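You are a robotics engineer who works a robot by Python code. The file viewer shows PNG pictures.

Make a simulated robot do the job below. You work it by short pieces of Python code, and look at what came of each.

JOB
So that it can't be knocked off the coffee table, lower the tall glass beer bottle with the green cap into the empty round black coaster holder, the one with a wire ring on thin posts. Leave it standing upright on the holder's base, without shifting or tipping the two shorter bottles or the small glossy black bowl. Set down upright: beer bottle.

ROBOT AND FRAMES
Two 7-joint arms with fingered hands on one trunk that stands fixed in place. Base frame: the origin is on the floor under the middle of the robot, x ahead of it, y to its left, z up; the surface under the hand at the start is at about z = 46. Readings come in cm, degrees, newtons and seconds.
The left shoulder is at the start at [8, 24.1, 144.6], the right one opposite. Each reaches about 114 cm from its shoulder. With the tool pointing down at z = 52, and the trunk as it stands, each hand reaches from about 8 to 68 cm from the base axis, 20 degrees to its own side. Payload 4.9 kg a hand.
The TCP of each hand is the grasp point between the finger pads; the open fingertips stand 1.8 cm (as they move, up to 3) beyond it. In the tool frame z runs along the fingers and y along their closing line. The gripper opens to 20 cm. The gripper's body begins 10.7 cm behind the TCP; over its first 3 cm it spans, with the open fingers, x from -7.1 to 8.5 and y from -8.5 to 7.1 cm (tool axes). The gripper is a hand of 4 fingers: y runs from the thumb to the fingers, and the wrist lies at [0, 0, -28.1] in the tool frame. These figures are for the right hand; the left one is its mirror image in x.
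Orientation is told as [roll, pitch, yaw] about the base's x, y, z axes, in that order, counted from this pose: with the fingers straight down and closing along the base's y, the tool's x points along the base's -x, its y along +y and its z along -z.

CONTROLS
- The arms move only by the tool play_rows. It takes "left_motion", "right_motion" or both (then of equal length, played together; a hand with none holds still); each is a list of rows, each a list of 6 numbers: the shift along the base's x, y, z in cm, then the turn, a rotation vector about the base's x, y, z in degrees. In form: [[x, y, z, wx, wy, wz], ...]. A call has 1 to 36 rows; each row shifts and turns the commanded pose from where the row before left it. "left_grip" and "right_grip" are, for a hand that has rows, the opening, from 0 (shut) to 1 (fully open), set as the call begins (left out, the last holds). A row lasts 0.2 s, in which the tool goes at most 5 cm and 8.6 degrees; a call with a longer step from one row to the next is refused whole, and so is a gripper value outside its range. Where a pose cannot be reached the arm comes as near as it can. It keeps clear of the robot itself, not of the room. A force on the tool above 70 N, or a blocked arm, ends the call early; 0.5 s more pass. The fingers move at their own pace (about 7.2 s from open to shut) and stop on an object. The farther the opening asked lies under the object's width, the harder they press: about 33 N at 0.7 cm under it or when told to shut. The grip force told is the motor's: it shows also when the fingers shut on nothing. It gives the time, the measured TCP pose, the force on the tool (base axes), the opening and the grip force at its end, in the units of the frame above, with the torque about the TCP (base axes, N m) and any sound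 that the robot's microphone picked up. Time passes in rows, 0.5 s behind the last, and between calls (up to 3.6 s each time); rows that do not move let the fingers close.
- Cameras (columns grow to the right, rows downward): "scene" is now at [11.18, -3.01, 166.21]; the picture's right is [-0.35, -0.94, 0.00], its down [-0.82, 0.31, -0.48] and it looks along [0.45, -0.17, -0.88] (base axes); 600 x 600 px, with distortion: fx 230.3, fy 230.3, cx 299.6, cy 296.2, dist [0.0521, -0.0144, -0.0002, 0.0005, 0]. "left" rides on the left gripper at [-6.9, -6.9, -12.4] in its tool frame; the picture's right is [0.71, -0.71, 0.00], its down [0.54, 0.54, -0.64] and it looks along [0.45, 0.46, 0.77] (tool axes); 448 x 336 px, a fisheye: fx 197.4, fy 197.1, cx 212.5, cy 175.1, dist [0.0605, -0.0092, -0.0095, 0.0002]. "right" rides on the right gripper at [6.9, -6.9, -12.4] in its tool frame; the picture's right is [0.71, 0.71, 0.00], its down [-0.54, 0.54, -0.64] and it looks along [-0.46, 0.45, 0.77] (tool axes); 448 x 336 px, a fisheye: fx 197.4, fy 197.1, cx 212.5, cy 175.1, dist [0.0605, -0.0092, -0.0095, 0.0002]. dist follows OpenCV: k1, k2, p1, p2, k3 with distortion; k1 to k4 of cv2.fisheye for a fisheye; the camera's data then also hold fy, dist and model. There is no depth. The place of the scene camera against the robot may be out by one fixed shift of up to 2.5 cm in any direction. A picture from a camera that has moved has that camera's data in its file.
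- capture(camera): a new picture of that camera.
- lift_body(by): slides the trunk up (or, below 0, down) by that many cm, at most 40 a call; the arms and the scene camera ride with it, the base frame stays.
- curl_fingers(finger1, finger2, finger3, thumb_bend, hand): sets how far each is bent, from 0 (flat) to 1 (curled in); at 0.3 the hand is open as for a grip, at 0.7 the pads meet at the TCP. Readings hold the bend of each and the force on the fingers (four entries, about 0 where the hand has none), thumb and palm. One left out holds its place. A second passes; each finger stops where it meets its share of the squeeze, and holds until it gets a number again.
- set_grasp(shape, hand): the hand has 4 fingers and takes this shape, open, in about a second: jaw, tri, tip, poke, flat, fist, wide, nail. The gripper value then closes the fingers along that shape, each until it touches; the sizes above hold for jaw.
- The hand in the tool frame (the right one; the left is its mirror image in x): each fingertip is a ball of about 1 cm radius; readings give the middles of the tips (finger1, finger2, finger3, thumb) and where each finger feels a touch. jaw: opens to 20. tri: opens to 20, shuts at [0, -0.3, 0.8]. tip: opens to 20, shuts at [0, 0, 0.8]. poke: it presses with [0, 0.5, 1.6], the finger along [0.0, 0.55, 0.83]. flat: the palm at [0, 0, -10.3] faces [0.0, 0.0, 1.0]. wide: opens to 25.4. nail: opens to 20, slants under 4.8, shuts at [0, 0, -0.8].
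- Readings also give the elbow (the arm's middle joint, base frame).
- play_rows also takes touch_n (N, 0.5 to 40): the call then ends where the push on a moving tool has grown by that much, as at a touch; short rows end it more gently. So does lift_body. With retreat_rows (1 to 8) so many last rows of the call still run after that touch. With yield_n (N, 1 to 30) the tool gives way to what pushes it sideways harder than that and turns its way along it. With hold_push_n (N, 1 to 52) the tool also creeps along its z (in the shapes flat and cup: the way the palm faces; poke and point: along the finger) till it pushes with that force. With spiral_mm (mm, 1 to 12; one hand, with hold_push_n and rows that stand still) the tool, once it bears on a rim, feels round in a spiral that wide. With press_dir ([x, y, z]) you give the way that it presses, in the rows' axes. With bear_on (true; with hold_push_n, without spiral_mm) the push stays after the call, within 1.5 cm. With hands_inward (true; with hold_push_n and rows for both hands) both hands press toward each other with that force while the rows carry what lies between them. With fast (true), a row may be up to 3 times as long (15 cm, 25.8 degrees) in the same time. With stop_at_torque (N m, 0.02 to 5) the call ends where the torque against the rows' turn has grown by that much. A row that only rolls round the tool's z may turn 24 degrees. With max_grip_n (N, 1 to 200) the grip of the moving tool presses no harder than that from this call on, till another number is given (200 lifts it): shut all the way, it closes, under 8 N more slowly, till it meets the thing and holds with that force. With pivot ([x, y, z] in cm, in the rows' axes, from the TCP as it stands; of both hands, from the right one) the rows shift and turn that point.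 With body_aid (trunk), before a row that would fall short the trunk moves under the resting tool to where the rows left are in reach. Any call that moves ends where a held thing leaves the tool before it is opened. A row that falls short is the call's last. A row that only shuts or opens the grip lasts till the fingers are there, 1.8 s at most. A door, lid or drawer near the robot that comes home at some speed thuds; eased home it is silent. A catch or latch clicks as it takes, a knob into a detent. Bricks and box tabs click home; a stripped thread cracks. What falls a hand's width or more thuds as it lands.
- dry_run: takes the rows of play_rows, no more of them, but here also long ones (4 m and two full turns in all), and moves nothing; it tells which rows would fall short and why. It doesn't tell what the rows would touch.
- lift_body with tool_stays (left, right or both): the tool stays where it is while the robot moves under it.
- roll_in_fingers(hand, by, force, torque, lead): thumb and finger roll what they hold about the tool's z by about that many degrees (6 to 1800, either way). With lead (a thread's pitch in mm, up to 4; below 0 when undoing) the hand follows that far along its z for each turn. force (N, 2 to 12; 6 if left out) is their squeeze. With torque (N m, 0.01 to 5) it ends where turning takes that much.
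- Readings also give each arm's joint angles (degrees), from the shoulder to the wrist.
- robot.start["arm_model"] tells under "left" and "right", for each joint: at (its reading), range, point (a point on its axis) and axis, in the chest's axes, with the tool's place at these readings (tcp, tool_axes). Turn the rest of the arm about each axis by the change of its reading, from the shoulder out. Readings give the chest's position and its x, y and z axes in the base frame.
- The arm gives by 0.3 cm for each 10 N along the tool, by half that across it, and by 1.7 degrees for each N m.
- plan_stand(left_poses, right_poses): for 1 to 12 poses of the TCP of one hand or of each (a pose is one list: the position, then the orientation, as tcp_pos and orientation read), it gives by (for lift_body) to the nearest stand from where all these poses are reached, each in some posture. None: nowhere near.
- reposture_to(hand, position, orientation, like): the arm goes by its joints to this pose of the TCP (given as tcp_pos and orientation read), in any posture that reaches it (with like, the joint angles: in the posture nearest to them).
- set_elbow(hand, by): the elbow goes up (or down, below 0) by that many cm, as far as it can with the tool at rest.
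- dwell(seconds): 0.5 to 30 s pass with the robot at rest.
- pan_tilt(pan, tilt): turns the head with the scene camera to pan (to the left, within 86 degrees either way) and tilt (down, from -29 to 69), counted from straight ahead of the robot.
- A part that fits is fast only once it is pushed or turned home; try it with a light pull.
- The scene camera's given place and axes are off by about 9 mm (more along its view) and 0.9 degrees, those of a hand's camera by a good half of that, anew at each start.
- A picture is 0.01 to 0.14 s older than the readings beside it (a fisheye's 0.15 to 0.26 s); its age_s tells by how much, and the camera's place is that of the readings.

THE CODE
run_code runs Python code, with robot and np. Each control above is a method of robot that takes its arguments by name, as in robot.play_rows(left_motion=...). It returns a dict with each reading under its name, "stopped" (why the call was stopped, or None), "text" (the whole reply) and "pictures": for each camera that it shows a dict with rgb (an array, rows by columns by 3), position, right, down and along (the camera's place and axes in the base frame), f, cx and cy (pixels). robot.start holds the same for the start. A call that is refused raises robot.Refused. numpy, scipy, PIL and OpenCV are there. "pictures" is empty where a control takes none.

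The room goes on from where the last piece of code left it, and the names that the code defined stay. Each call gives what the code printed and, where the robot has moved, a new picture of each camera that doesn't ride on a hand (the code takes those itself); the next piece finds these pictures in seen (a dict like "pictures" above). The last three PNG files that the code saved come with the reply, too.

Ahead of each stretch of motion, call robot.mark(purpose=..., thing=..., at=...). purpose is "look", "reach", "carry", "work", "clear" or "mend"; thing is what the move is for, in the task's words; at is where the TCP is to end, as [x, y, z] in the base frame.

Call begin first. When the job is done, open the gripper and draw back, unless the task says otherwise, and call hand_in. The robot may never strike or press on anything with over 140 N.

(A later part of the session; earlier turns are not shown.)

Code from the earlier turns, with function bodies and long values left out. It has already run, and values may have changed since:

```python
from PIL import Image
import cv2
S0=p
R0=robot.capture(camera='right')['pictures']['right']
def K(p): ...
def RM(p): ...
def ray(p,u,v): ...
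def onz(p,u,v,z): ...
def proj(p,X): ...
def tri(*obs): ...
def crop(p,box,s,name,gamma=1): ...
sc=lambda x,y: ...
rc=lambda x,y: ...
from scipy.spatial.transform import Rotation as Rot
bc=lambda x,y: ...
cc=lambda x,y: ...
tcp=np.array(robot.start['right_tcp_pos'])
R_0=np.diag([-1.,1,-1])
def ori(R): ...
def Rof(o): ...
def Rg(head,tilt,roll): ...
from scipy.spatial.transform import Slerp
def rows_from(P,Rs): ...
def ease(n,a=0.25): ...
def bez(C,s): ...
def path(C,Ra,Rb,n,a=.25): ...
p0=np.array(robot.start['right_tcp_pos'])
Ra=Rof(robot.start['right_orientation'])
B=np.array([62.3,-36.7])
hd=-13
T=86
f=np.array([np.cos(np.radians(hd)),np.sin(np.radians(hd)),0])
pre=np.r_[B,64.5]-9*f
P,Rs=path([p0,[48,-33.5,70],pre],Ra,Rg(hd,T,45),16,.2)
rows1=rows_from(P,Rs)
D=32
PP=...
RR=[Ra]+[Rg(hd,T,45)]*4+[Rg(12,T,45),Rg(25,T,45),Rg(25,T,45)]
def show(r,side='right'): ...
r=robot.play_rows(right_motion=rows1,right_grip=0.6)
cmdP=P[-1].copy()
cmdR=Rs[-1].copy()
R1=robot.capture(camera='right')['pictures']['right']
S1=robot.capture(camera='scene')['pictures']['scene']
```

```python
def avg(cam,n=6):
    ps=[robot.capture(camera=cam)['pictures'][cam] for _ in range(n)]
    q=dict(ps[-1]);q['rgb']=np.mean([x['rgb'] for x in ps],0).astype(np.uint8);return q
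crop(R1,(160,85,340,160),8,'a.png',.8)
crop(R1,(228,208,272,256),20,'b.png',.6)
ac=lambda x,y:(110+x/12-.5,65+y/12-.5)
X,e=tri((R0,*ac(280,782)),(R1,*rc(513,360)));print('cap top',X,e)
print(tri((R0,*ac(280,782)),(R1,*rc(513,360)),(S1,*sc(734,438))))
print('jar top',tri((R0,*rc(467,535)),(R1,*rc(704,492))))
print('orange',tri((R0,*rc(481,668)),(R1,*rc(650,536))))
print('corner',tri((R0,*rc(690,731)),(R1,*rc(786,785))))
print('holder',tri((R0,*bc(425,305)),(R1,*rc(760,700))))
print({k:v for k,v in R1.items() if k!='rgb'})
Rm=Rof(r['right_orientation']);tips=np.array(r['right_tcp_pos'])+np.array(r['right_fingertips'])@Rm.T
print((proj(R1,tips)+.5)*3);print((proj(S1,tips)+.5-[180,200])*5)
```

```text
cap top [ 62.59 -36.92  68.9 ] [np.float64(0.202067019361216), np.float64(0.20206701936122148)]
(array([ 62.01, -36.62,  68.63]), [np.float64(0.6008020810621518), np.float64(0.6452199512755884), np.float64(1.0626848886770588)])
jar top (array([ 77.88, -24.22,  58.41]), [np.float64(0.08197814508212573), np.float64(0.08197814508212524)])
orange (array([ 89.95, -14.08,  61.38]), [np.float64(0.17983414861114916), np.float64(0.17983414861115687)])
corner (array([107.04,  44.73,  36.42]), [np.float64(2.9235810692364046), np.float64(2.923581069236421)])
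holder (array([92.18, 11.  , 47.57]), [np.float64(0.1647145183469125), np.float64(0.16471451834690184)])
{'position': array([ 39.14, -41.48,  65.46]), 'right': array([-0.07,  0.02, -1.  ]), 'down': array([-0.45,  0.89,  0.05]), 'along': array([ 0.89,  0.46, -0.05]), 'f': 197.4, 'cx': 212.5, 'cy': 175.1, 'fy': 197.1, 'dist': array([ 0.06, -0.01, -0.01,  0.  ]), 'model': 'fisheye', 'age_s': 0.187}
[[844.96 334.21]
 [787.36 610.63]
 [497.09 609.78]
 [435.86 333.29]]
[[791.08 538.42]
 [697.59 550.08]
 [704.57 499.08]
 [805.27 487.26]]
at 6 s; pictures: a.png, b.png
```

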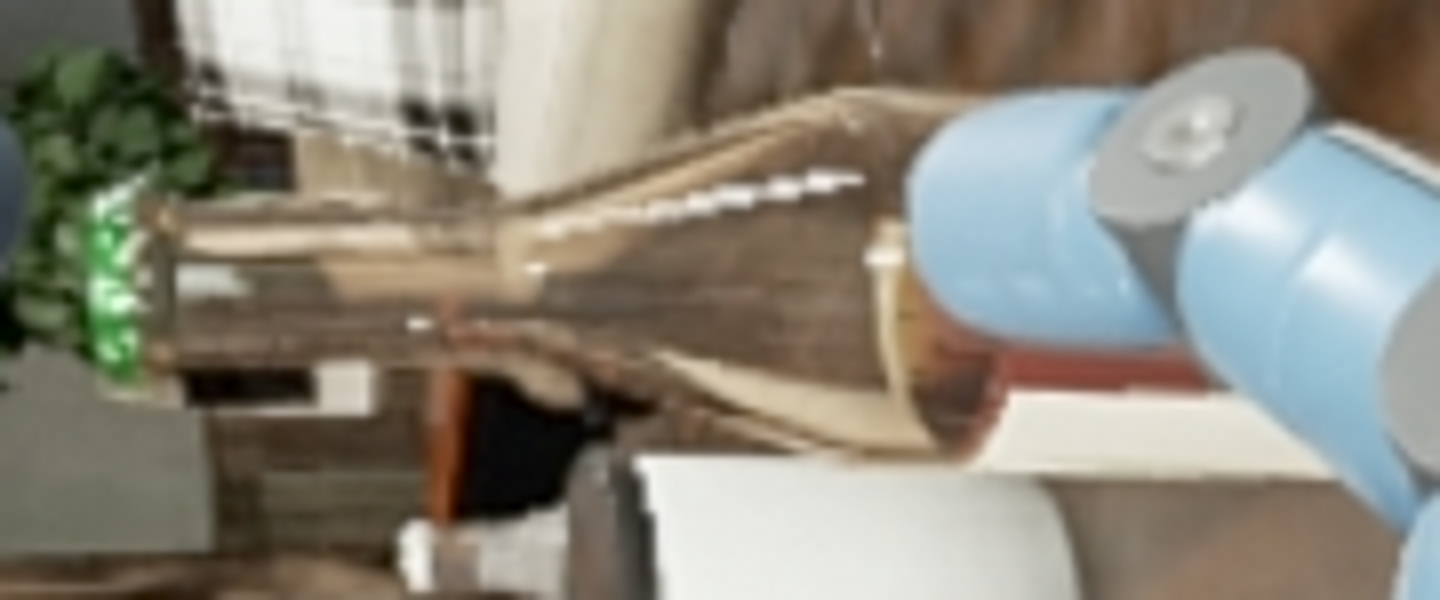

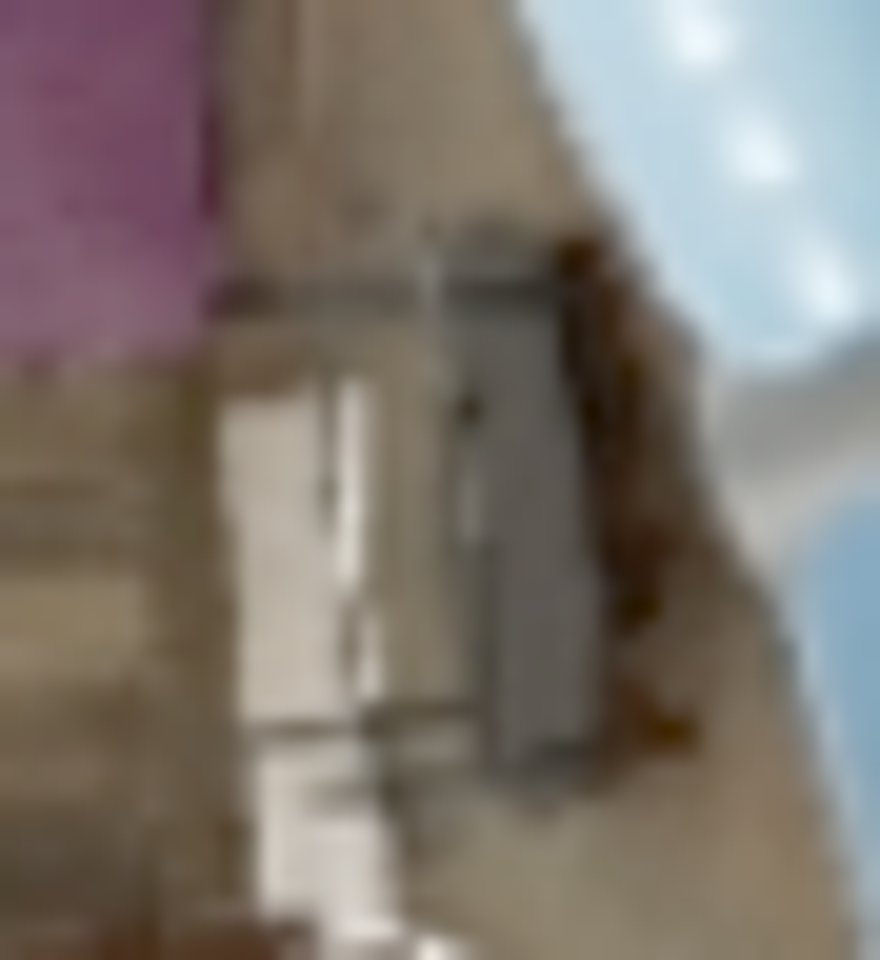

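```python
a1=lambda x,y:(160+x/8-.5,85+y/8-.5)
B=np.array([62.55,-36.9])
def sil(p,u,v,B):
    d=ray(p,u,v);o=p['position'];t=((B-o[:2])@d[:2])/(d[:2]@d[:2]);X=o+t*d
    n=np.array([-d[1],d[0]])/np.linalg.norm(d[:2]);return round(float(X[2]),2),round(float((X[:2]-B)@n),2)
for q in [(135,180),(135,388),(200,200),(200,368),(490,200),(490,370),(680,150),(680,412),(850,88),(850,455),(970,92),(1000,472),(1300,477)]: print(q,sil(R1,*a1(*q),B))
def tipsheet(items,name):
    ims=[]
    for p,rr in items:
        Rm=Rof(rr['right_orientation']);tips=np.array(rr['right_tcp_pos'])+np.array(rr['right_fingertips'])@Rm.T
        row=[]
        for t in tips:
            c=proj(p,t)[0];x0,y0=int(c[0])-22,int(c[1])-22
            im=np.array(Image.fromarray(p['rgb']).crop((x0,y0,x0+44,y0+44)).resize((352,352),Image.BICUBIC))
            d=t-p['position'];d/=np.linalg.norm(d);e1=np.cross(d,[0,0,1.]);e1/=np.linalg.norm(e1);e2=np.cross(d,e1)
            th=np.linspace(0,2*np.pi,40);pts=proj(p,t+np.outer(np.cos(th),e1)+np.outer(np.sin(th),e2))
            for u in pts: cv2.circle(im,(int((u[0]+.5-x0)*8),int((u[1]+.5-y0)*8)),1,(255,0,0),-1)
            row.append(im)
        ims.append(np.hstack(row))
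    Image.fromarray(np.vstack(ims)).save(name)
r1=r
tipsheet([(R0,robot.start),(R1,r1)],'t.png')
```

```text
(135, 180) (68.12, -1.67)
(135, 388) (68.3, 1.42)
(200, 200) (67.18, -1.32)
(200, 368) (67.31, 1.18)
(490, 200) (62.91, -1.15)
(490, 370) (62.98, 1.4)
(680, 150) (60.04, -1.87)
(680, 412) (60.1, 2.11)
(850, 88) (57.43, -2.86)
(850, 455) (57.42, 2.82)
(970, 92) (55.47, -2.87)
(1000, 472) (54.91, 3.12)
(1300, 477) (49.21, 3.22)
at 6 s; pictures: t.png
```

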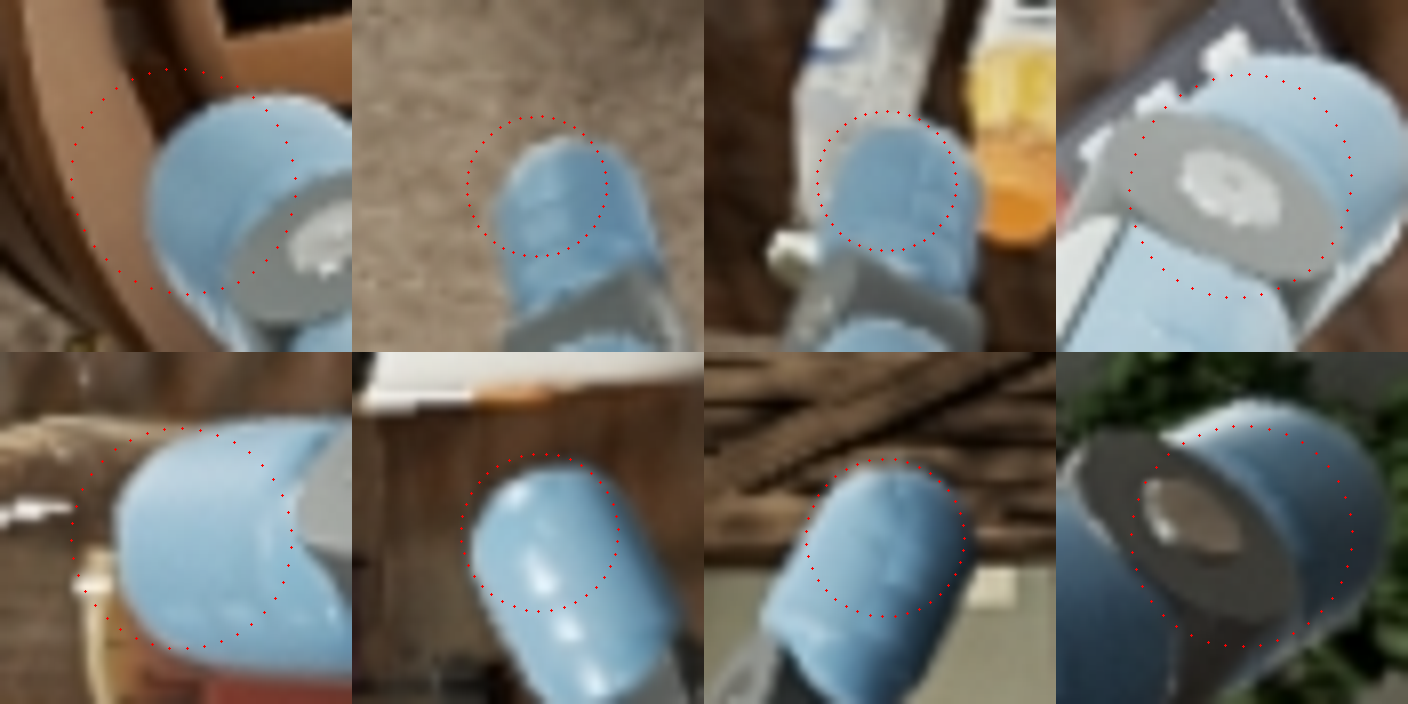

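```python
from scipy.optimize import least_squares
def fixcam(p,rr,x):
    Rm=Rof(rr['right_orientation']);q=dict(p)
    q['position']=p['position']+Rm@x[:3]
    dR=Rot.from_rotvec(Rm@x[3:6],degrees=True).as_matrix()
    for k in ('right','down','along'): q[k]=dR@p[k]
    return q
def tipsW(rr,rad): return np.array(rr['right_tcp_pos'])+np.array([[rad,0,.8],[0,rad,.8],[-rad,0,.8],[0,-rad,.8]])@Rof(rr['right_orientation']).T
def tipsM(rr): return np.array(rr['right_tcp_pos'])+np.array(rr['right_fingertips'])@Rof(rr['right_orientation']).T
o0=proj(R0,tipsM(robot.start))+np.array([(78,25),(32,20),(22,10),(58,-19)])/8
o1=proj(R1,tipsM(r1))+np.array([(45,3),(11,10),(8,6),(35,-22)])/8
for p,rr in ((R0,robot.start),(R1,r1)): print(Rof(rr['right_orientation']).T@(p['position']-rr['right_tcp_pos']))
def res(x):
    a=fixcam(R0,robot.start,x);b=fixcam(R1,r1,x)
    e=[tri((a,*ac(280,782)),(b,*rc(513,360)))[1][0]/.1,tri((a,*rc(467,535)),(b,*rc(704,492)))[1][0]/.2,tri((a,*rc(481,668)),(b,*rc(650,536)))[1][0]/.25]
    return np.r_[(proj(a,tipsW(robot.start,10.97))-o0).ravel()/1.2,(proj(b,tipsW(r1,6.92))-o1).ravel()/1.2,x[:3]/.35,x[3:]/.35,e]
sol=least_squares(res,np.zeros(6));XC=sol.x;print(XC,sol.fun)
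A0=fixcam(R0,robot.start,XC);A1=fixcam(R1,r1,XC)
X,e=tri((A0,*ac(280,782)),(A1,*a1(88,282)));print(X,e)
B=X[:2]
for q in [(135,180),(135,388),(200,200),(200,368),(490,200),(490,370),(850,88),(850,455)]: print(q,sil(A1,*a1(*q),B))
for q in [(620,180),(480,305),(765,345),(660,545),(275,620),(445,690)]: print(q,sil(A0,*ac(*q),B))
print('holder',tri((A0,*bc(425,305)),(A1,228+520/20-.5,208+515/20-.5)))
```

```text
[  7.08  -6.86 -12.47]
[  6.93  -7.01 -12.36]
[-0.32 -0.2   0.12  0.37 -0.21 -0.48] [-1.14 -0.8  -0.31 -0.32 -0.53 -0.87 -1.32  0.25  0.61  0.06  1.26 -0.06
  1.16 -0.09  0.61  1.13 -0.91 -0.58  0.35  1.05 -0.59 -1.37  0.71  0.65
  0.76]
[ 62.64 -37.02  69.33] [np.float64(0.05623014962416105), np.float64(0.05623014962416126)]
(135, 180) (68.56, -1.53)
(135, 388) (68.7, 1.56)
(200, 200) (67.62, -1.19)
(200, 368) (67.72, 1.3)
(490, 200) (63.36, -1.06)
(490, 370) (63.41, 1.47)
(850, 88) (57.93, -2.82)
(850, 455) (57.87, 2.83)
(620, 180) (41.35, -2.39)
(480, 305) (52.64, -2.54)
(765, 345) (44.15, 2.72)
(660, 545) (56.55, 3.03)
(275, 620) (66.15, -1.44)
(445, 690) (64.77, 1.27)
holder (array([92.09, 10.67, 47.52]), [np.float64(0.13935959676424559), np.float64(0.13935959676423393)])
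at 6 s; pictures: none, as the robot has not moved
```

```python
B=np.array([62.62,-36.98]);D=31
PP=[cmdP,cmdP+[0,0,D],np.r_[B,64.7+D],np.r_[B,78+D],np.array([70,-10,78+D]),np.array([92,11,78+D]),np.array([93,12,63+D])]
RR=[cmdR]*4+[Rg(12,T,45),Rg(25,T,45),Rg(25,T,45)]
d=robot.dry_run(right_motion=rows_from(PP,RR))['text'];print(d)
if d.startswith('every row'):
    robot.mark(purpose='reach',thing='beer bottle',at=[62.0,-36.8,64.7])
    r=robot.lift_body(by=-D,tool_stays='right');show(r,'both')
    r2=r;R2=robot.capture(camera='right')['pictures']['right'];S2=avg('scene')
    crop(R2,(0,0,448,336),3,'r.png');crop(S2,(140,160,420,400),4.5,'s.png')
```

```text
every row is in reach
right fingertips at the last pose, as now bent (base frame): [[95.4, 7.8, 89.2], [91.2, 16.6, 89.1], [91.8, 16.9, 98.9], [96.0, 8.1, 98.9]]
stopped: None
clock: 11.4
left_tcp_pos: [40.28, 5.59, 50.89]
left_orientation: [0.1, 0.2, 0.0]
left_contact_force: [0.0, -0.6, 0.2]
left_moment: [-0.01, -0.01, 0.01]
left_finger_gap: 19.99
left_finger_force: 0.0
left_shape: jaw
left_bend: [0.3, 0.3, 0.3, 0.3]
left_finger forces: [0.0, 0.1, 0.1, 0.0, 0.0, 0.0]
left_fingertips: [[-11.03, 0.05, 0.78], [-0.01, 11.06, 0.84], [11.0, -0.03, 0.82], [-0.02, -11.05, 0.79]]
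left_joint angles: [-11.4, -9.7, -16.1, 119.2, -2.8, -110.0, 116.4]
left_elbow: [4.21, 23.75, 68.92]
right_tcp_pos: [53.29, -34.74, 64.71]
right_orientation: [-84.1, -45.2, 73.0]
right_contact_force: [-0.3, 0.6, 0.2]
right_moment: [-0.01, -0.03, -0.02]
right_finger_gap: 11.91
right_finger_force: 0.2
right_shape: jaw
right_bend: [0.46, 0.46, 0.46, 0.46]
right_finger forces: [0.0, 0.1, 0.1, 0.0, 0.0, 0.0]
right_fingertips: [[6.88, 0.05, 0.83], [0.05, 6.97, 0.79], [-6.86, 0.02, 0.82], [-0.03, -6.91, 0.8]]
right_joint angles: [-42.0, -42.1, 21.2, 119.9, -82.3, -36.5, -33.7]
right_elbow: [-11.08, -43.23, 77.69]
trunk travel left (down, up): [-15.4, 68.6]
chest position: [0.14, -0.19, 113.67]
chest axes: [[1.0, 0.0, -0.0012], [0.0, 1.0, 0.0011], [0.0012, -0.0011, 1.0]]
head pan, tilt: [-20.4, 61.3]
at 11 s; pictures: scene, r.png, s.png
```

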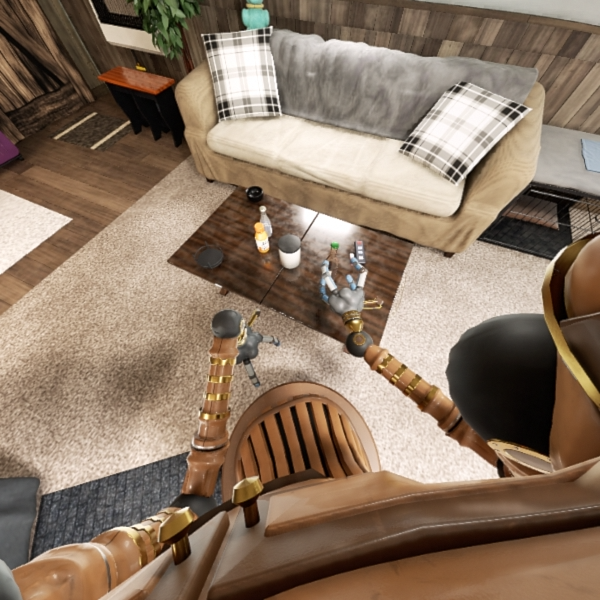

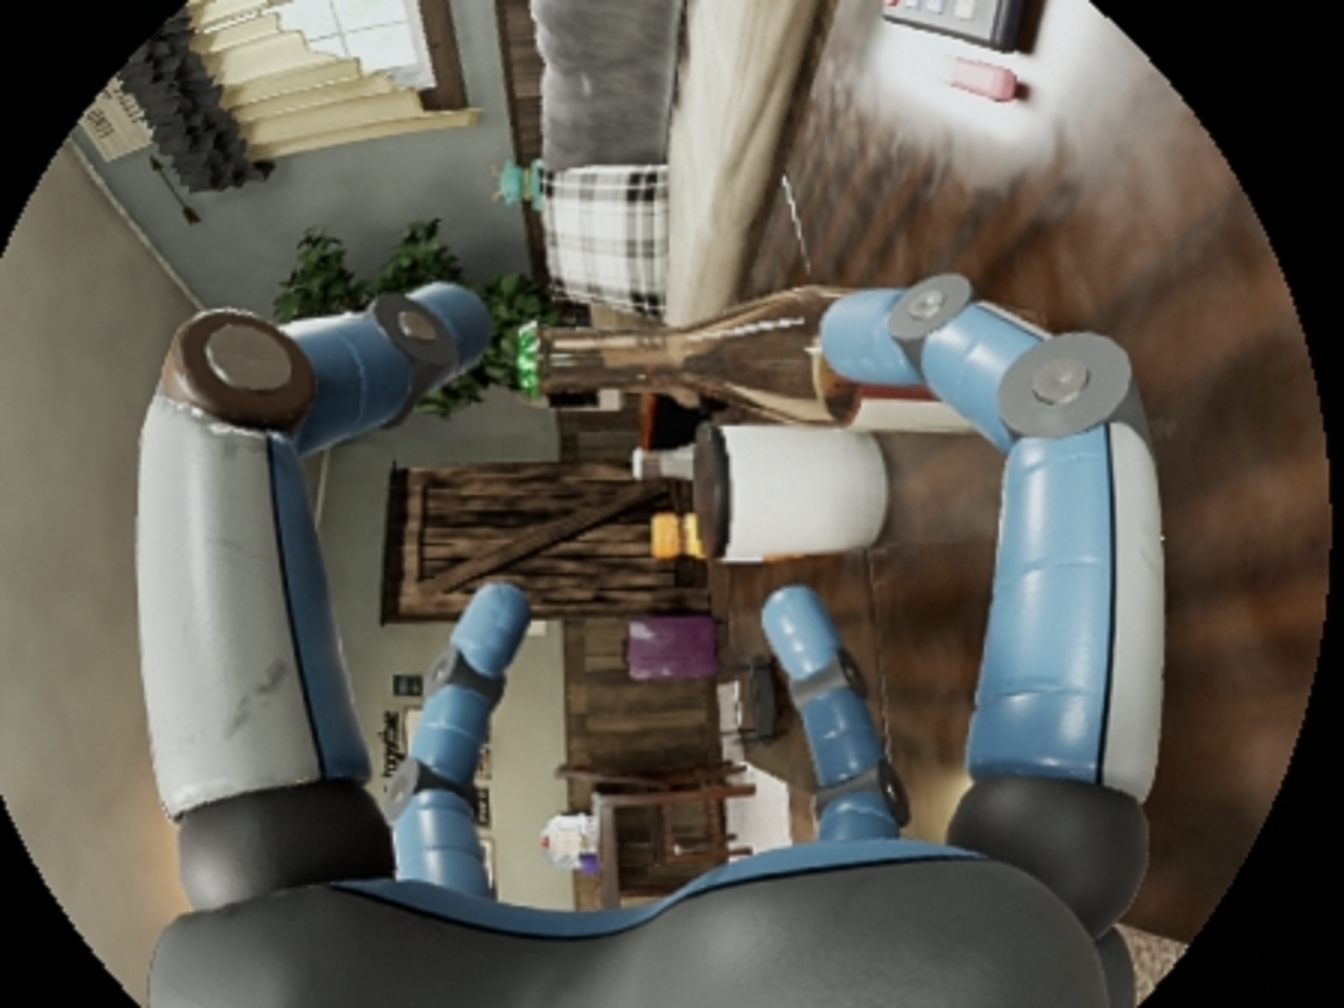

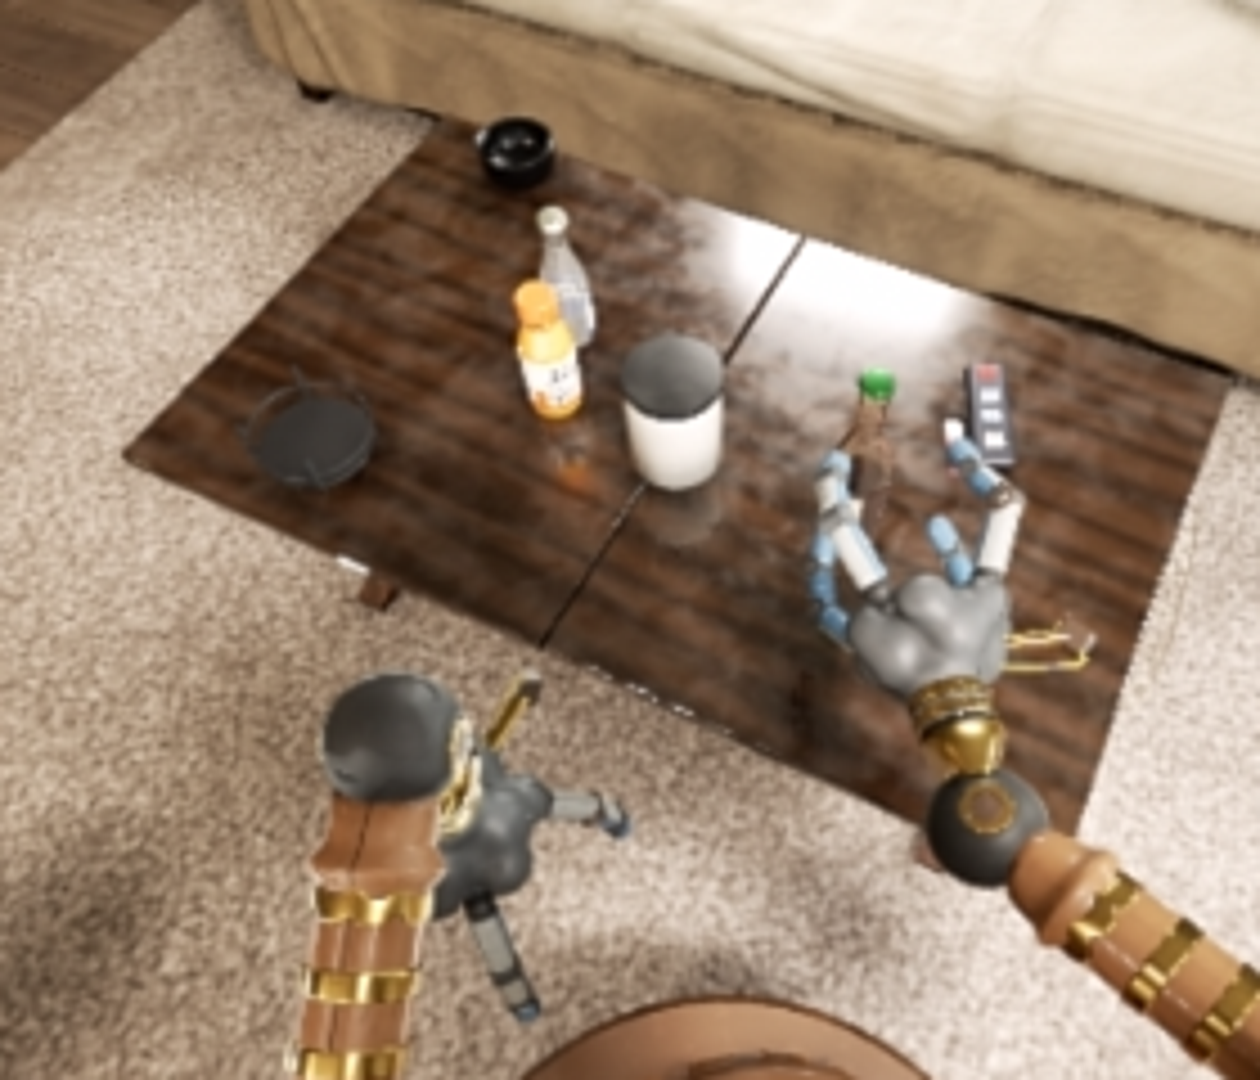

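```python
G=np.r_[B,64.7]-0.7*f
cur=np.array(r['right_tcp_pos'])
P,Rs=path([cur,G],cmdR,cmdR,8,.35)
r=robot.play_rows(right_motion=rows_from(P,Rs),right_grip=0.46);show(r)
r3=r;R3=robot.capture(camera='right')['pictures']['right'];S3=avg('scene')
crop(R3,(0,0,448,336),3,'r.png');crop(S3,(305,225,385,305),12,'s.png')
print(G)
```

```text
stopped: None
clock: 13.4
right_tcp_pos: [62.13, -36.66, 64.78]
right_orientation: [-84.3, -45.1, 73.0]
right_contact_force: [-0.8, -0.7, -0.1]
right_moment: [-0.02, 0.0, 0.04]
right_finger_gap: 9.08
right_finger_force: 0.1
right_shape: jaw
right_bend: [0.52, 0.52, 0.52, 0.52]
right_finger forces: [0.0, 0.1, 0.0, 0.1, 0.0, 0.0]
right_fingertips: [[5.61, -0.07, 0.77], [-0.01, 5.52, 0.74], [-5.5, 0.01, 0.82], [-0.03, -5.57, 0.87]]
right_joint angles: [-46.2, -32.2, 32.7, 113.3, -73.0, -29.1, -42.8]
right_elbow: [-4.96, -40.53, 73.99]
right joints allow a turn about the tool's z of: [310.0, -150.0]
trunk travel left (down, up): [-15.4, 68.6]
chest position: [0.18, -0.18, 113.69]
chest axes: [[1.0, 0.0, -0.0015], [0.0, 1.0, 0.0011], [0.0015, -0.0011, 1.0]]
head pan, tilt: [-20.4, 61.3]
[ 61.94 -36.82  64.7 ]
at 13 s; pictures: scene, r.png, s.png
```

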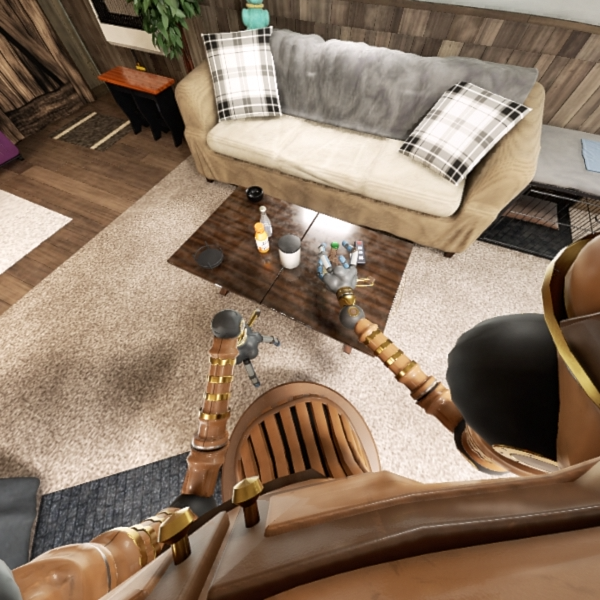

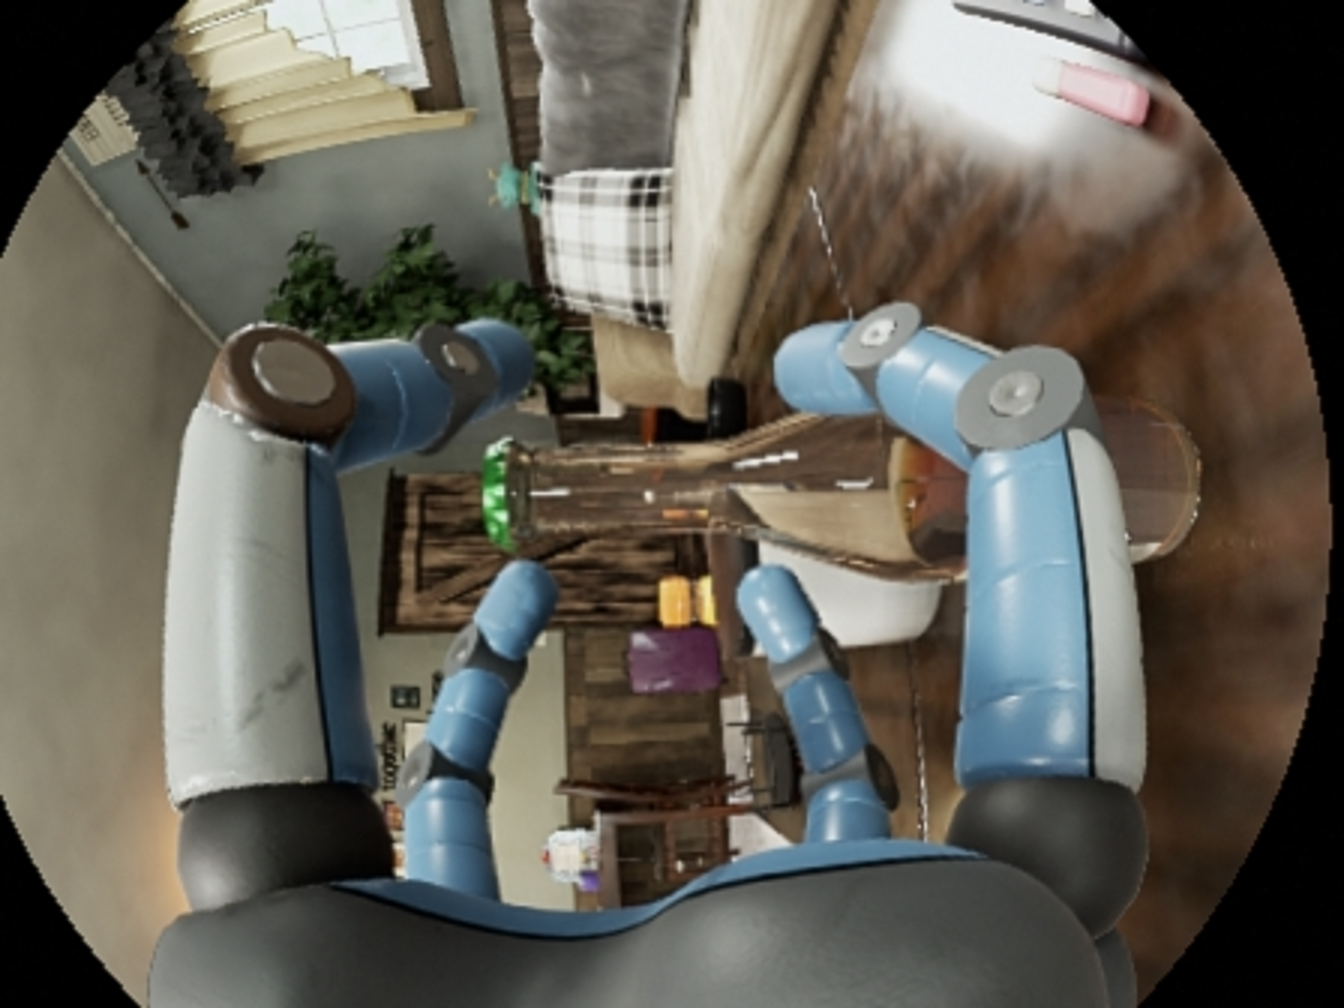

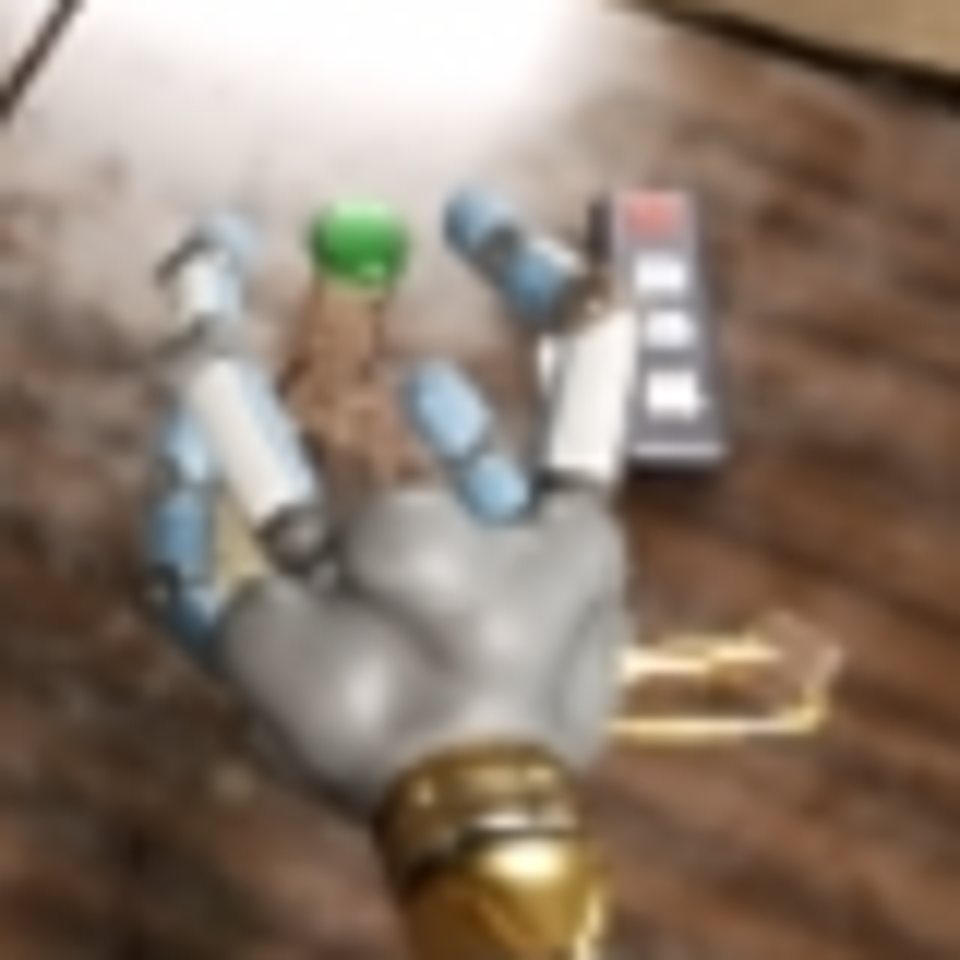

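```python
A3=fixcam(R3,r3,XC);A2=fixcam(R2,r2,XC)
t3=np.array(r3['right_tcp_pos']);lf=np.array([-f[1],f[0],0])
print('pinch centre px',(proj(A3,t3+.8*f)+.5)*3)
for q in [(512,437),(512,553),(600,447),(600,535),(660,447),(660,533),(920,582),(1140,398),(1140,562)]: print(q,sil(A3,*rc(*q),B))
X,e=tri((A0,*ac(280,782)),(A1,*a1(90,282)),(A3,*rc(494,495)));print(X,e,(X-t3)@f,(X-t3)@lf)
X,e=tri((A1,*a1(135,284)),(A3,*rc(512,495)));print(X,e,(X-t3)@f,(X-t3)@lf)
# bottom near edge
d=ray(A3,*rc(1201,478));o=A3['position'];t=(np.linalg.norm(B-o[:2])-2.85)/np.linalg.norm(d[:2]);print('bottom',o+t*d)
print((proj(S3,tipsM(r3))+.5-[305,225])*12,(proj(S3,np.r_[B,69.0])+.5-[305,225])*12)
```

```text
pinch centre px [[644.3  492.89]]
(512, 437) (68.27, -1.63)
(512, 553) (68.41, 1.48)
(600, 447) (65.94, -1.26)
(600, 535) (66.03, 1.09)
(660, 447) (64.34, -1.21)
(660, 533) (64.42, 1.1)
(920, 582) (56.96, 2.85)
(1140, 398) (47.32, -2.98)
(1140, 562) (47.44, 2.87)
[ 62.8 -37.   69.1] [np.float64(0.04394530563052411), np.float64(0.23132389558002248), np.float64(0.21851628049161362)] 0.7318388054598199 -0.1751336997552399
[ 63.04 -36.9   68.55] [np.float64(0.1325061720834676), np.float64(0.1325061720834688)] 0.9401591255293048 -0.03080309715205442
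bottom [ 60.06 -38.23  46.88]
[[458.6  342.96]
 [228.83 367.36]
 [249.51 194.35]
 [493.5  166.4 ]] [[382.48 185.38]]
at 13 s; pictures: none, as the robot has not moved
```

```python
r=robot.play_rows(right_motion=[[0]*6]*8,right_grip=0.0);show(r)
r4=r;R4=robot.capture(camera='right')['pictures']['right'];S4=avg('scene')
crop(R4,(0,0,448,336),3,'r.png');crop(S4,(305,225,385,305),12,'s.png')
```

```text
stopped: None
clock: 17.9
right_tcp_pos: [62.11, -36.66, 64.78]
right_orientation: [-84.0, -45.1, 73.0]
right_contact_force: [-0.8, 0.0, 0.6]
right_mean force: [-0.16, -0.13, 0.07]
right_moment: [0.0, 0.03, 0.02]
right_finger_gap: 3.37
right_finger_force: 22.6
right_shape: jaw
right_bend: [0.71, 0.68, 0.7, 0.63]
right_finger forces: [32.1, 25.5, 28.3, 0.1, 20.6, 0.0]
right_fingertips: [[1.19, -1.35, 0.3], [-0.51, 1.85, 0.7], [-1.62, 1.07, 0.19], [0.01, -2.15, 0.36]]
right_touch: [[0.8, -0.98, 0.58], [-0.42, 1.39, 0.66], [-1.21, 0.63, 0.76], [-0.13, -1.67, 0.56]]
right_joint angles: [-46.2, -32.2, 32.7, 113.3, -72.9, -29.2, -42.9]
right_elbow: [-4.63, -40.77, 73.76]
right joints allow a turn about the tool's z of: [310.0, -150.0]
trunk travel left (down, up): [-15.4, 68.6]
chest position: [0.18, -0.18, 113.69]
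chest axes: [[1.0, 0.0, -0.0015], [0.0, 1.0, 0.0011], [0.0015, -0.0011, 1.0]]
head pan, tilt: [-20.4, 61.3]
at 18 s; pictures: scene, r.png, s.png
```

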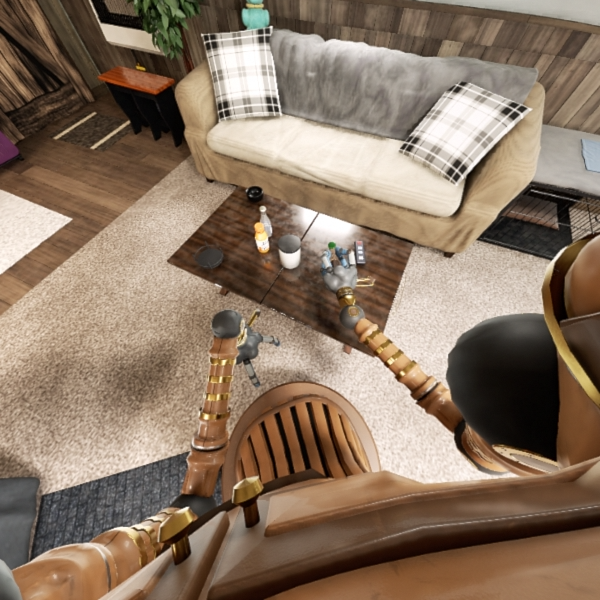

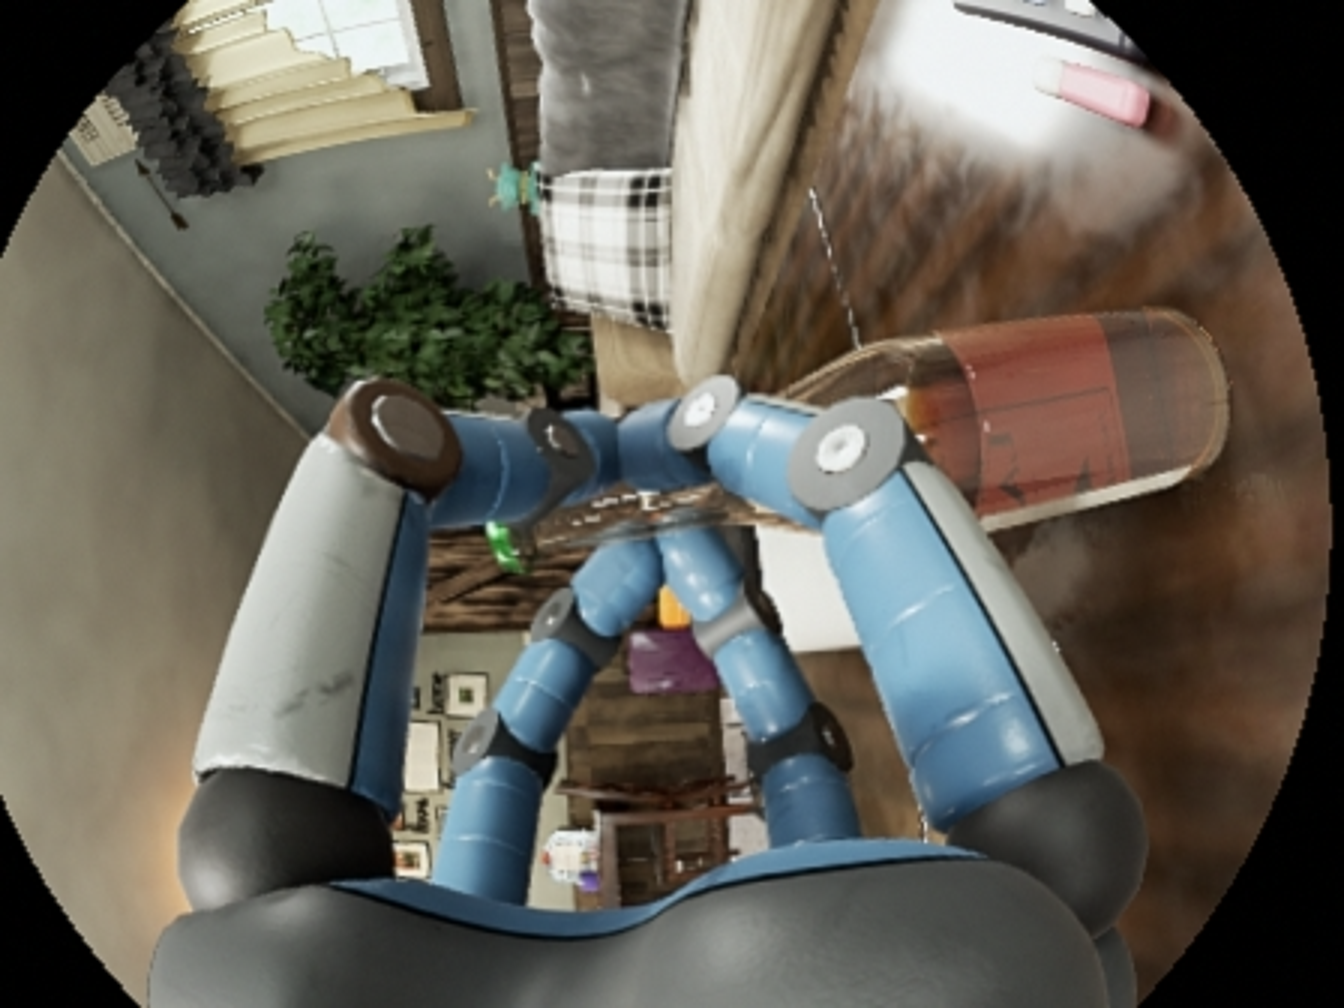

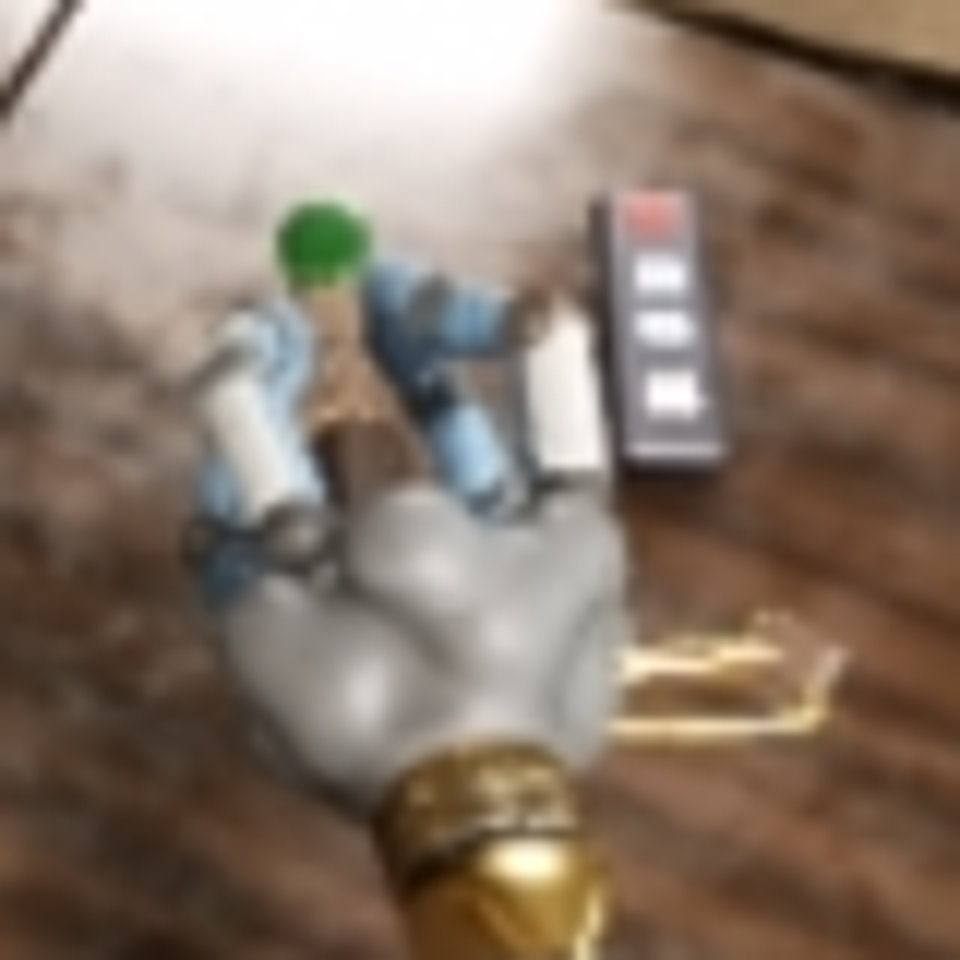

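```python
R4b=avg('right');crop(R4b,(0,0,448,336),3,'r.png',.75)
A4=fixcam(R4b,r4,XC)
# profile by depth below the cap top
prof=np.array([(0,1.35),(0.7,1.55),(1.3,1.45),(1.6,1.2),(5.8,1.2),(11.4,2.85),(12.5,2.92),(21.6,2.92),(22.3,2.7)])
def drawbottle(p,top,ax,name,s=3,box=None,g=.75):
    H,W=p['rgb'].shape[:2];box=box or (0,0,W,H)
    a=(255*(p['rgb']/255.)**g).astype(np.uint8)
    im=np.array(Image.fromarray(a).crop(box).resize((int((box[2]-box[0])*s),int((box[3]-box[1])*s)),Image.BICUBIC))
    e1=np.cross(ax,[1,0,0]);e1/=np.linalg.norm(e1);e2=np.cross(ax,e1);th=np.linspace(0,2*np.pi,48)
    for h,rad in prof:
        for u in proj(p,top-ax*h+rad*(np.outer(np.cos(th),e1)+np.outer(np.sin(th),e2))):
            cv2.circle(im,(int((u[0]+.5-box[0])*s),int((u[1]+.5-box[1])*s)),1,(0,255,255),-1)
    Image.fromarray(im).save(name)
hs=np.linspace(0,22.3,224);rs=np.interp(hs,prof[:,0],prof[:,1])
def sdist(p,uv,top,ax):
    d=ray(p,*uv);t=np.linspace(8,40,1500);X=p['position']+np.outer(t,d)-top
    h=-X@ax;rr=np.linalg.norm(X+np.outer(h,ax),axis=1)
    return np.min(np.maximum(np.maximum(rr-np.interp(h,hs,rs),h-22.3),-h))
def axof(x): a=np.array([x[3],x[4],1.]);return a/np.linalg.norm(a)
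def green(p,box):
    a=p['rgb'][box[1]:box[3],box[0]:box[2]].astype(float);w=np.clip(a[...,1]-np.maximum(a[...,0],a[...,2])-15,0,30)
    yy,xx=np.mgrid[box[1]:box[3],box[0]:box[2]];return np.array([(w*xx).sum(),(w*yy).sum()])/w.sum()
top0=np.array([62.85,-36.97,69.1])
soff=green(S3,(320,235,350,260))-proj(S3,top0)[0];print(soff)
def fitb(A,pts,x0,S=None,g=None):
    def res(x):
        e=[sdist(A,rc(*q),x[:3],axof(x))/.06 for q in pts]
        if S is not None: e+=list((proj(S,x[:3])[0]+soff-g)/.5)
        return np.array(e)
    s=least_squares(res,x0,diff_step=1e-3,x_scale=[1,1,1,.05,.05]);return s.x,s.fun
pts3=[(512,437),(512,553),(600,447),(600,535),(920,582),(1140,398),(1140,562),(1201,478),(483,495)]
x3,e=fitb(A3,pts3,np.r_[top0,0.01,0.01],S3,green(S3,(320,235,350,260)));print(x3,e)
pts4=[(520,574),(492,548),(810,375),(880,340),(960,327),(1050,315),(1140,308),(1230,400),(1160,490),(1080,510),(1000,529)]
x4,e=fitb(A4,pts4,np.r_[top0,0.01,.2],S4,green(S4,(320,235,350,260)));print(x4,e)
ax=axof(x4);print('tilt',np.degrees(np.arccos(ax[2])),'fwd',np.degrees(np.arcsin(ax@f)),'left',np.degrees(np.arcsin(ax@lf)),'bottom',x4[:3]-22.3*ax)
Rm=Rof(r4['right_orientation']);print([Rm.T@(x4[:3]-h*ax-r4['right_tcp_pos']) for h in (3.5,4.5,5.5)])
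drawbottle(A4,x4[:3],ax,'r.png')
```

```text
[-1.55  5.44]
[ 62.79 -36.98  68.94   0.01   0.  ] [ 0.63  1.08  0.09 -0.54  0.44  0.22  0.03 -0.06 -0.73  0.07  0.81]
[ 63.24 -35.9   68.97   0.06   0.21] [ 1.09 -1.41  0.62  1.03  0.48  0.79 -0.18 -0.96  0.84  0.7   0.63 -0.34
  0.52]
tilt 12.405827744900657 fwd 0.7292382612532534 left 12.383692597436578 bottom [ 61.88 -40.49  47.19]
[array([-0.77, -0.42,  0.82]), array([0.08, 0.12, 0.88]), array([0.92, 0.65, 0.94])]
at 18 s; pictures: r.png
```

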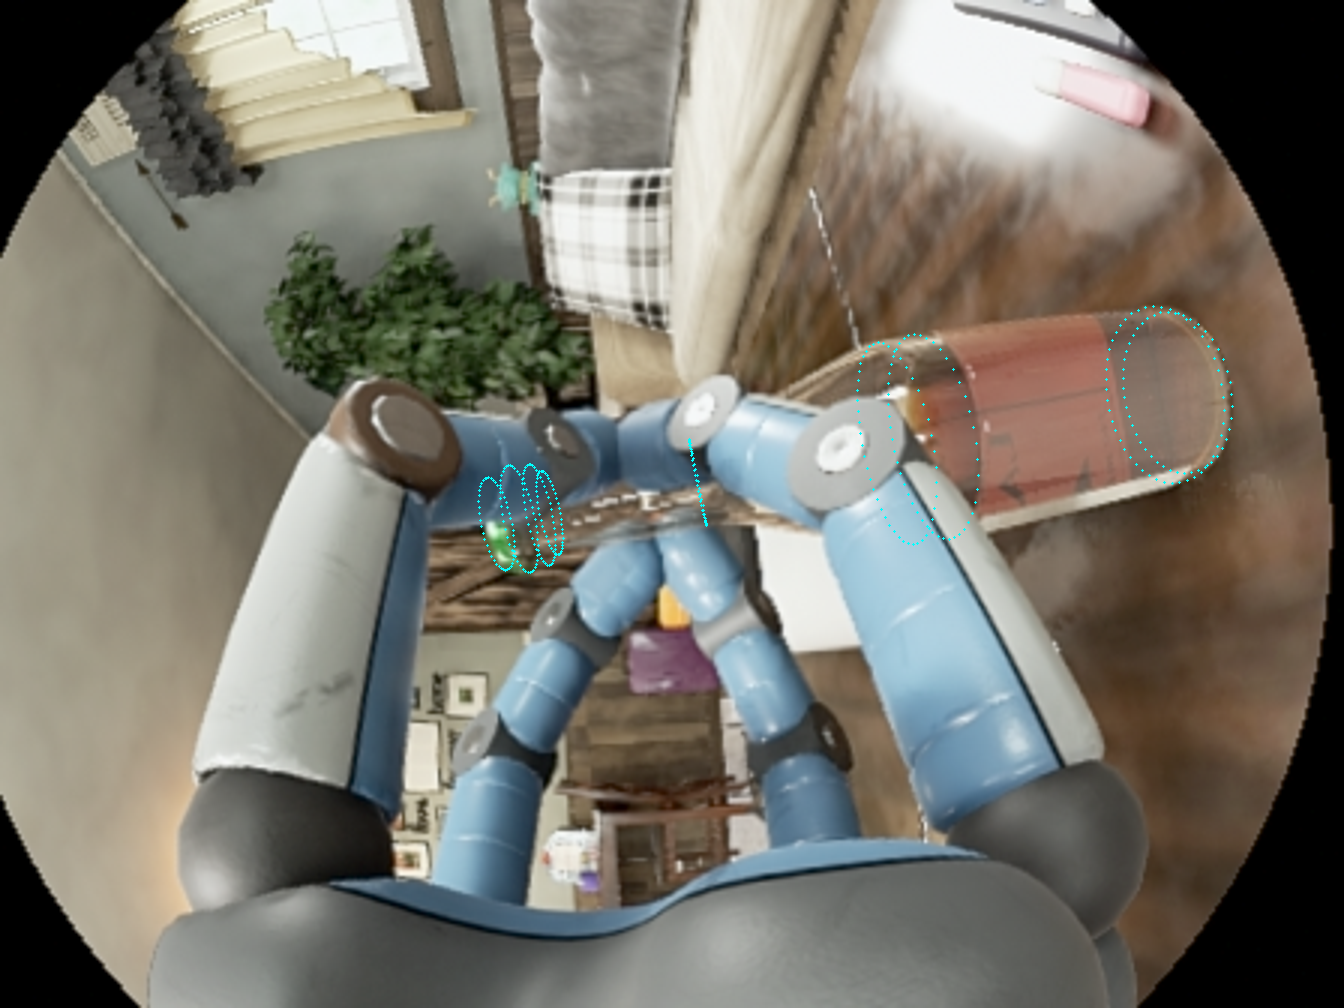

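```python
def upr(ax):
    v=np.cross(ax,[0,0,1.]);return Rot.from_rotvec(v/np.linalg.norm(v)*np.arccos(ax[2])).as_matrix()
cur=np.array(r['right_tcp_pos'])
Rn=upr(ax)@cmdR
P,Rs=path([cur,cur+[0,0,1.5]],cmdR,Rn,5,.4)
robot.mark(purpose='carry',thing='beer bottle',at=[91.5,10.5,66.0])
r=robot.play_rows(right_motion=rows_from(P,Rs));show(r);cmdR=Rn
r5=r;R5=avg('right');S5=avg('scene');A5=fixcam(R5,r5,XC)
def carryb(x,ra,rb):
    M=Rof(rb['right_orientation'])@Rof(ra['right_orientation']).T
    return np.array(rb['right_tcp_pos'])+M@(x[:3]-ra['right_tcp_pos']),M@axof(x)
drawbottle(A5,*carryb(x4,r4,r5),'r.png');crop(S5,(305,225,385,305),12,'s.png')
```

```text
stopped: None
clock: 19.4
right_tcp_pos: [62.12, -36.67, 66.03]
right_orientation: [-83.8, -57.2, 72.8]
right_contact_force: [-0.1, 0.2, -4.1]
right_moment: [0.02, 0.06, 0.02]
right_finger_gap: 3.34
right_finger_force: 33.5
right_shape: jaw
right_bend: [0.71, 0.68, 0.7, 0.63]
right_finger forces: [42.3, 32.0, 41.8, 0.1, 31.7, 0.0]
right_fingertips: [[1.2, -1.38, 0.27], [-0.34, 1.82, 0.67], [-1.6, 1.16, 0.15], [0.01, -2.15, 0.36]]
right_touch: [[0.91, -1.1, 0.7], [-0.13, 1.31, 0.66], [-1.11, 0.81, 0.86], [-0.05, -1.71, 0.46]]
right_joint angles: [-44.4, -32.2, 32.5, 115.0, -71.8, -27.3, -32.7]
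right_elbow: [-5.26, -40.45, 74.02]
right joints allow a turn about the tool's z of: [300.0, -170.0]
trunk travel left (down, up): [-15.4, 68.6]
chest position: [0.14, -0.18, 113.66]
chest axes: [[1.0, 0.0, -0.0018], [0.0, 1.0, 0.0012], [0.0018, -0.0012, 1.0]]
head pan, tilt: [-20.4, 61.3]
at 19 s; pictures: scene, r.png, s.png
```

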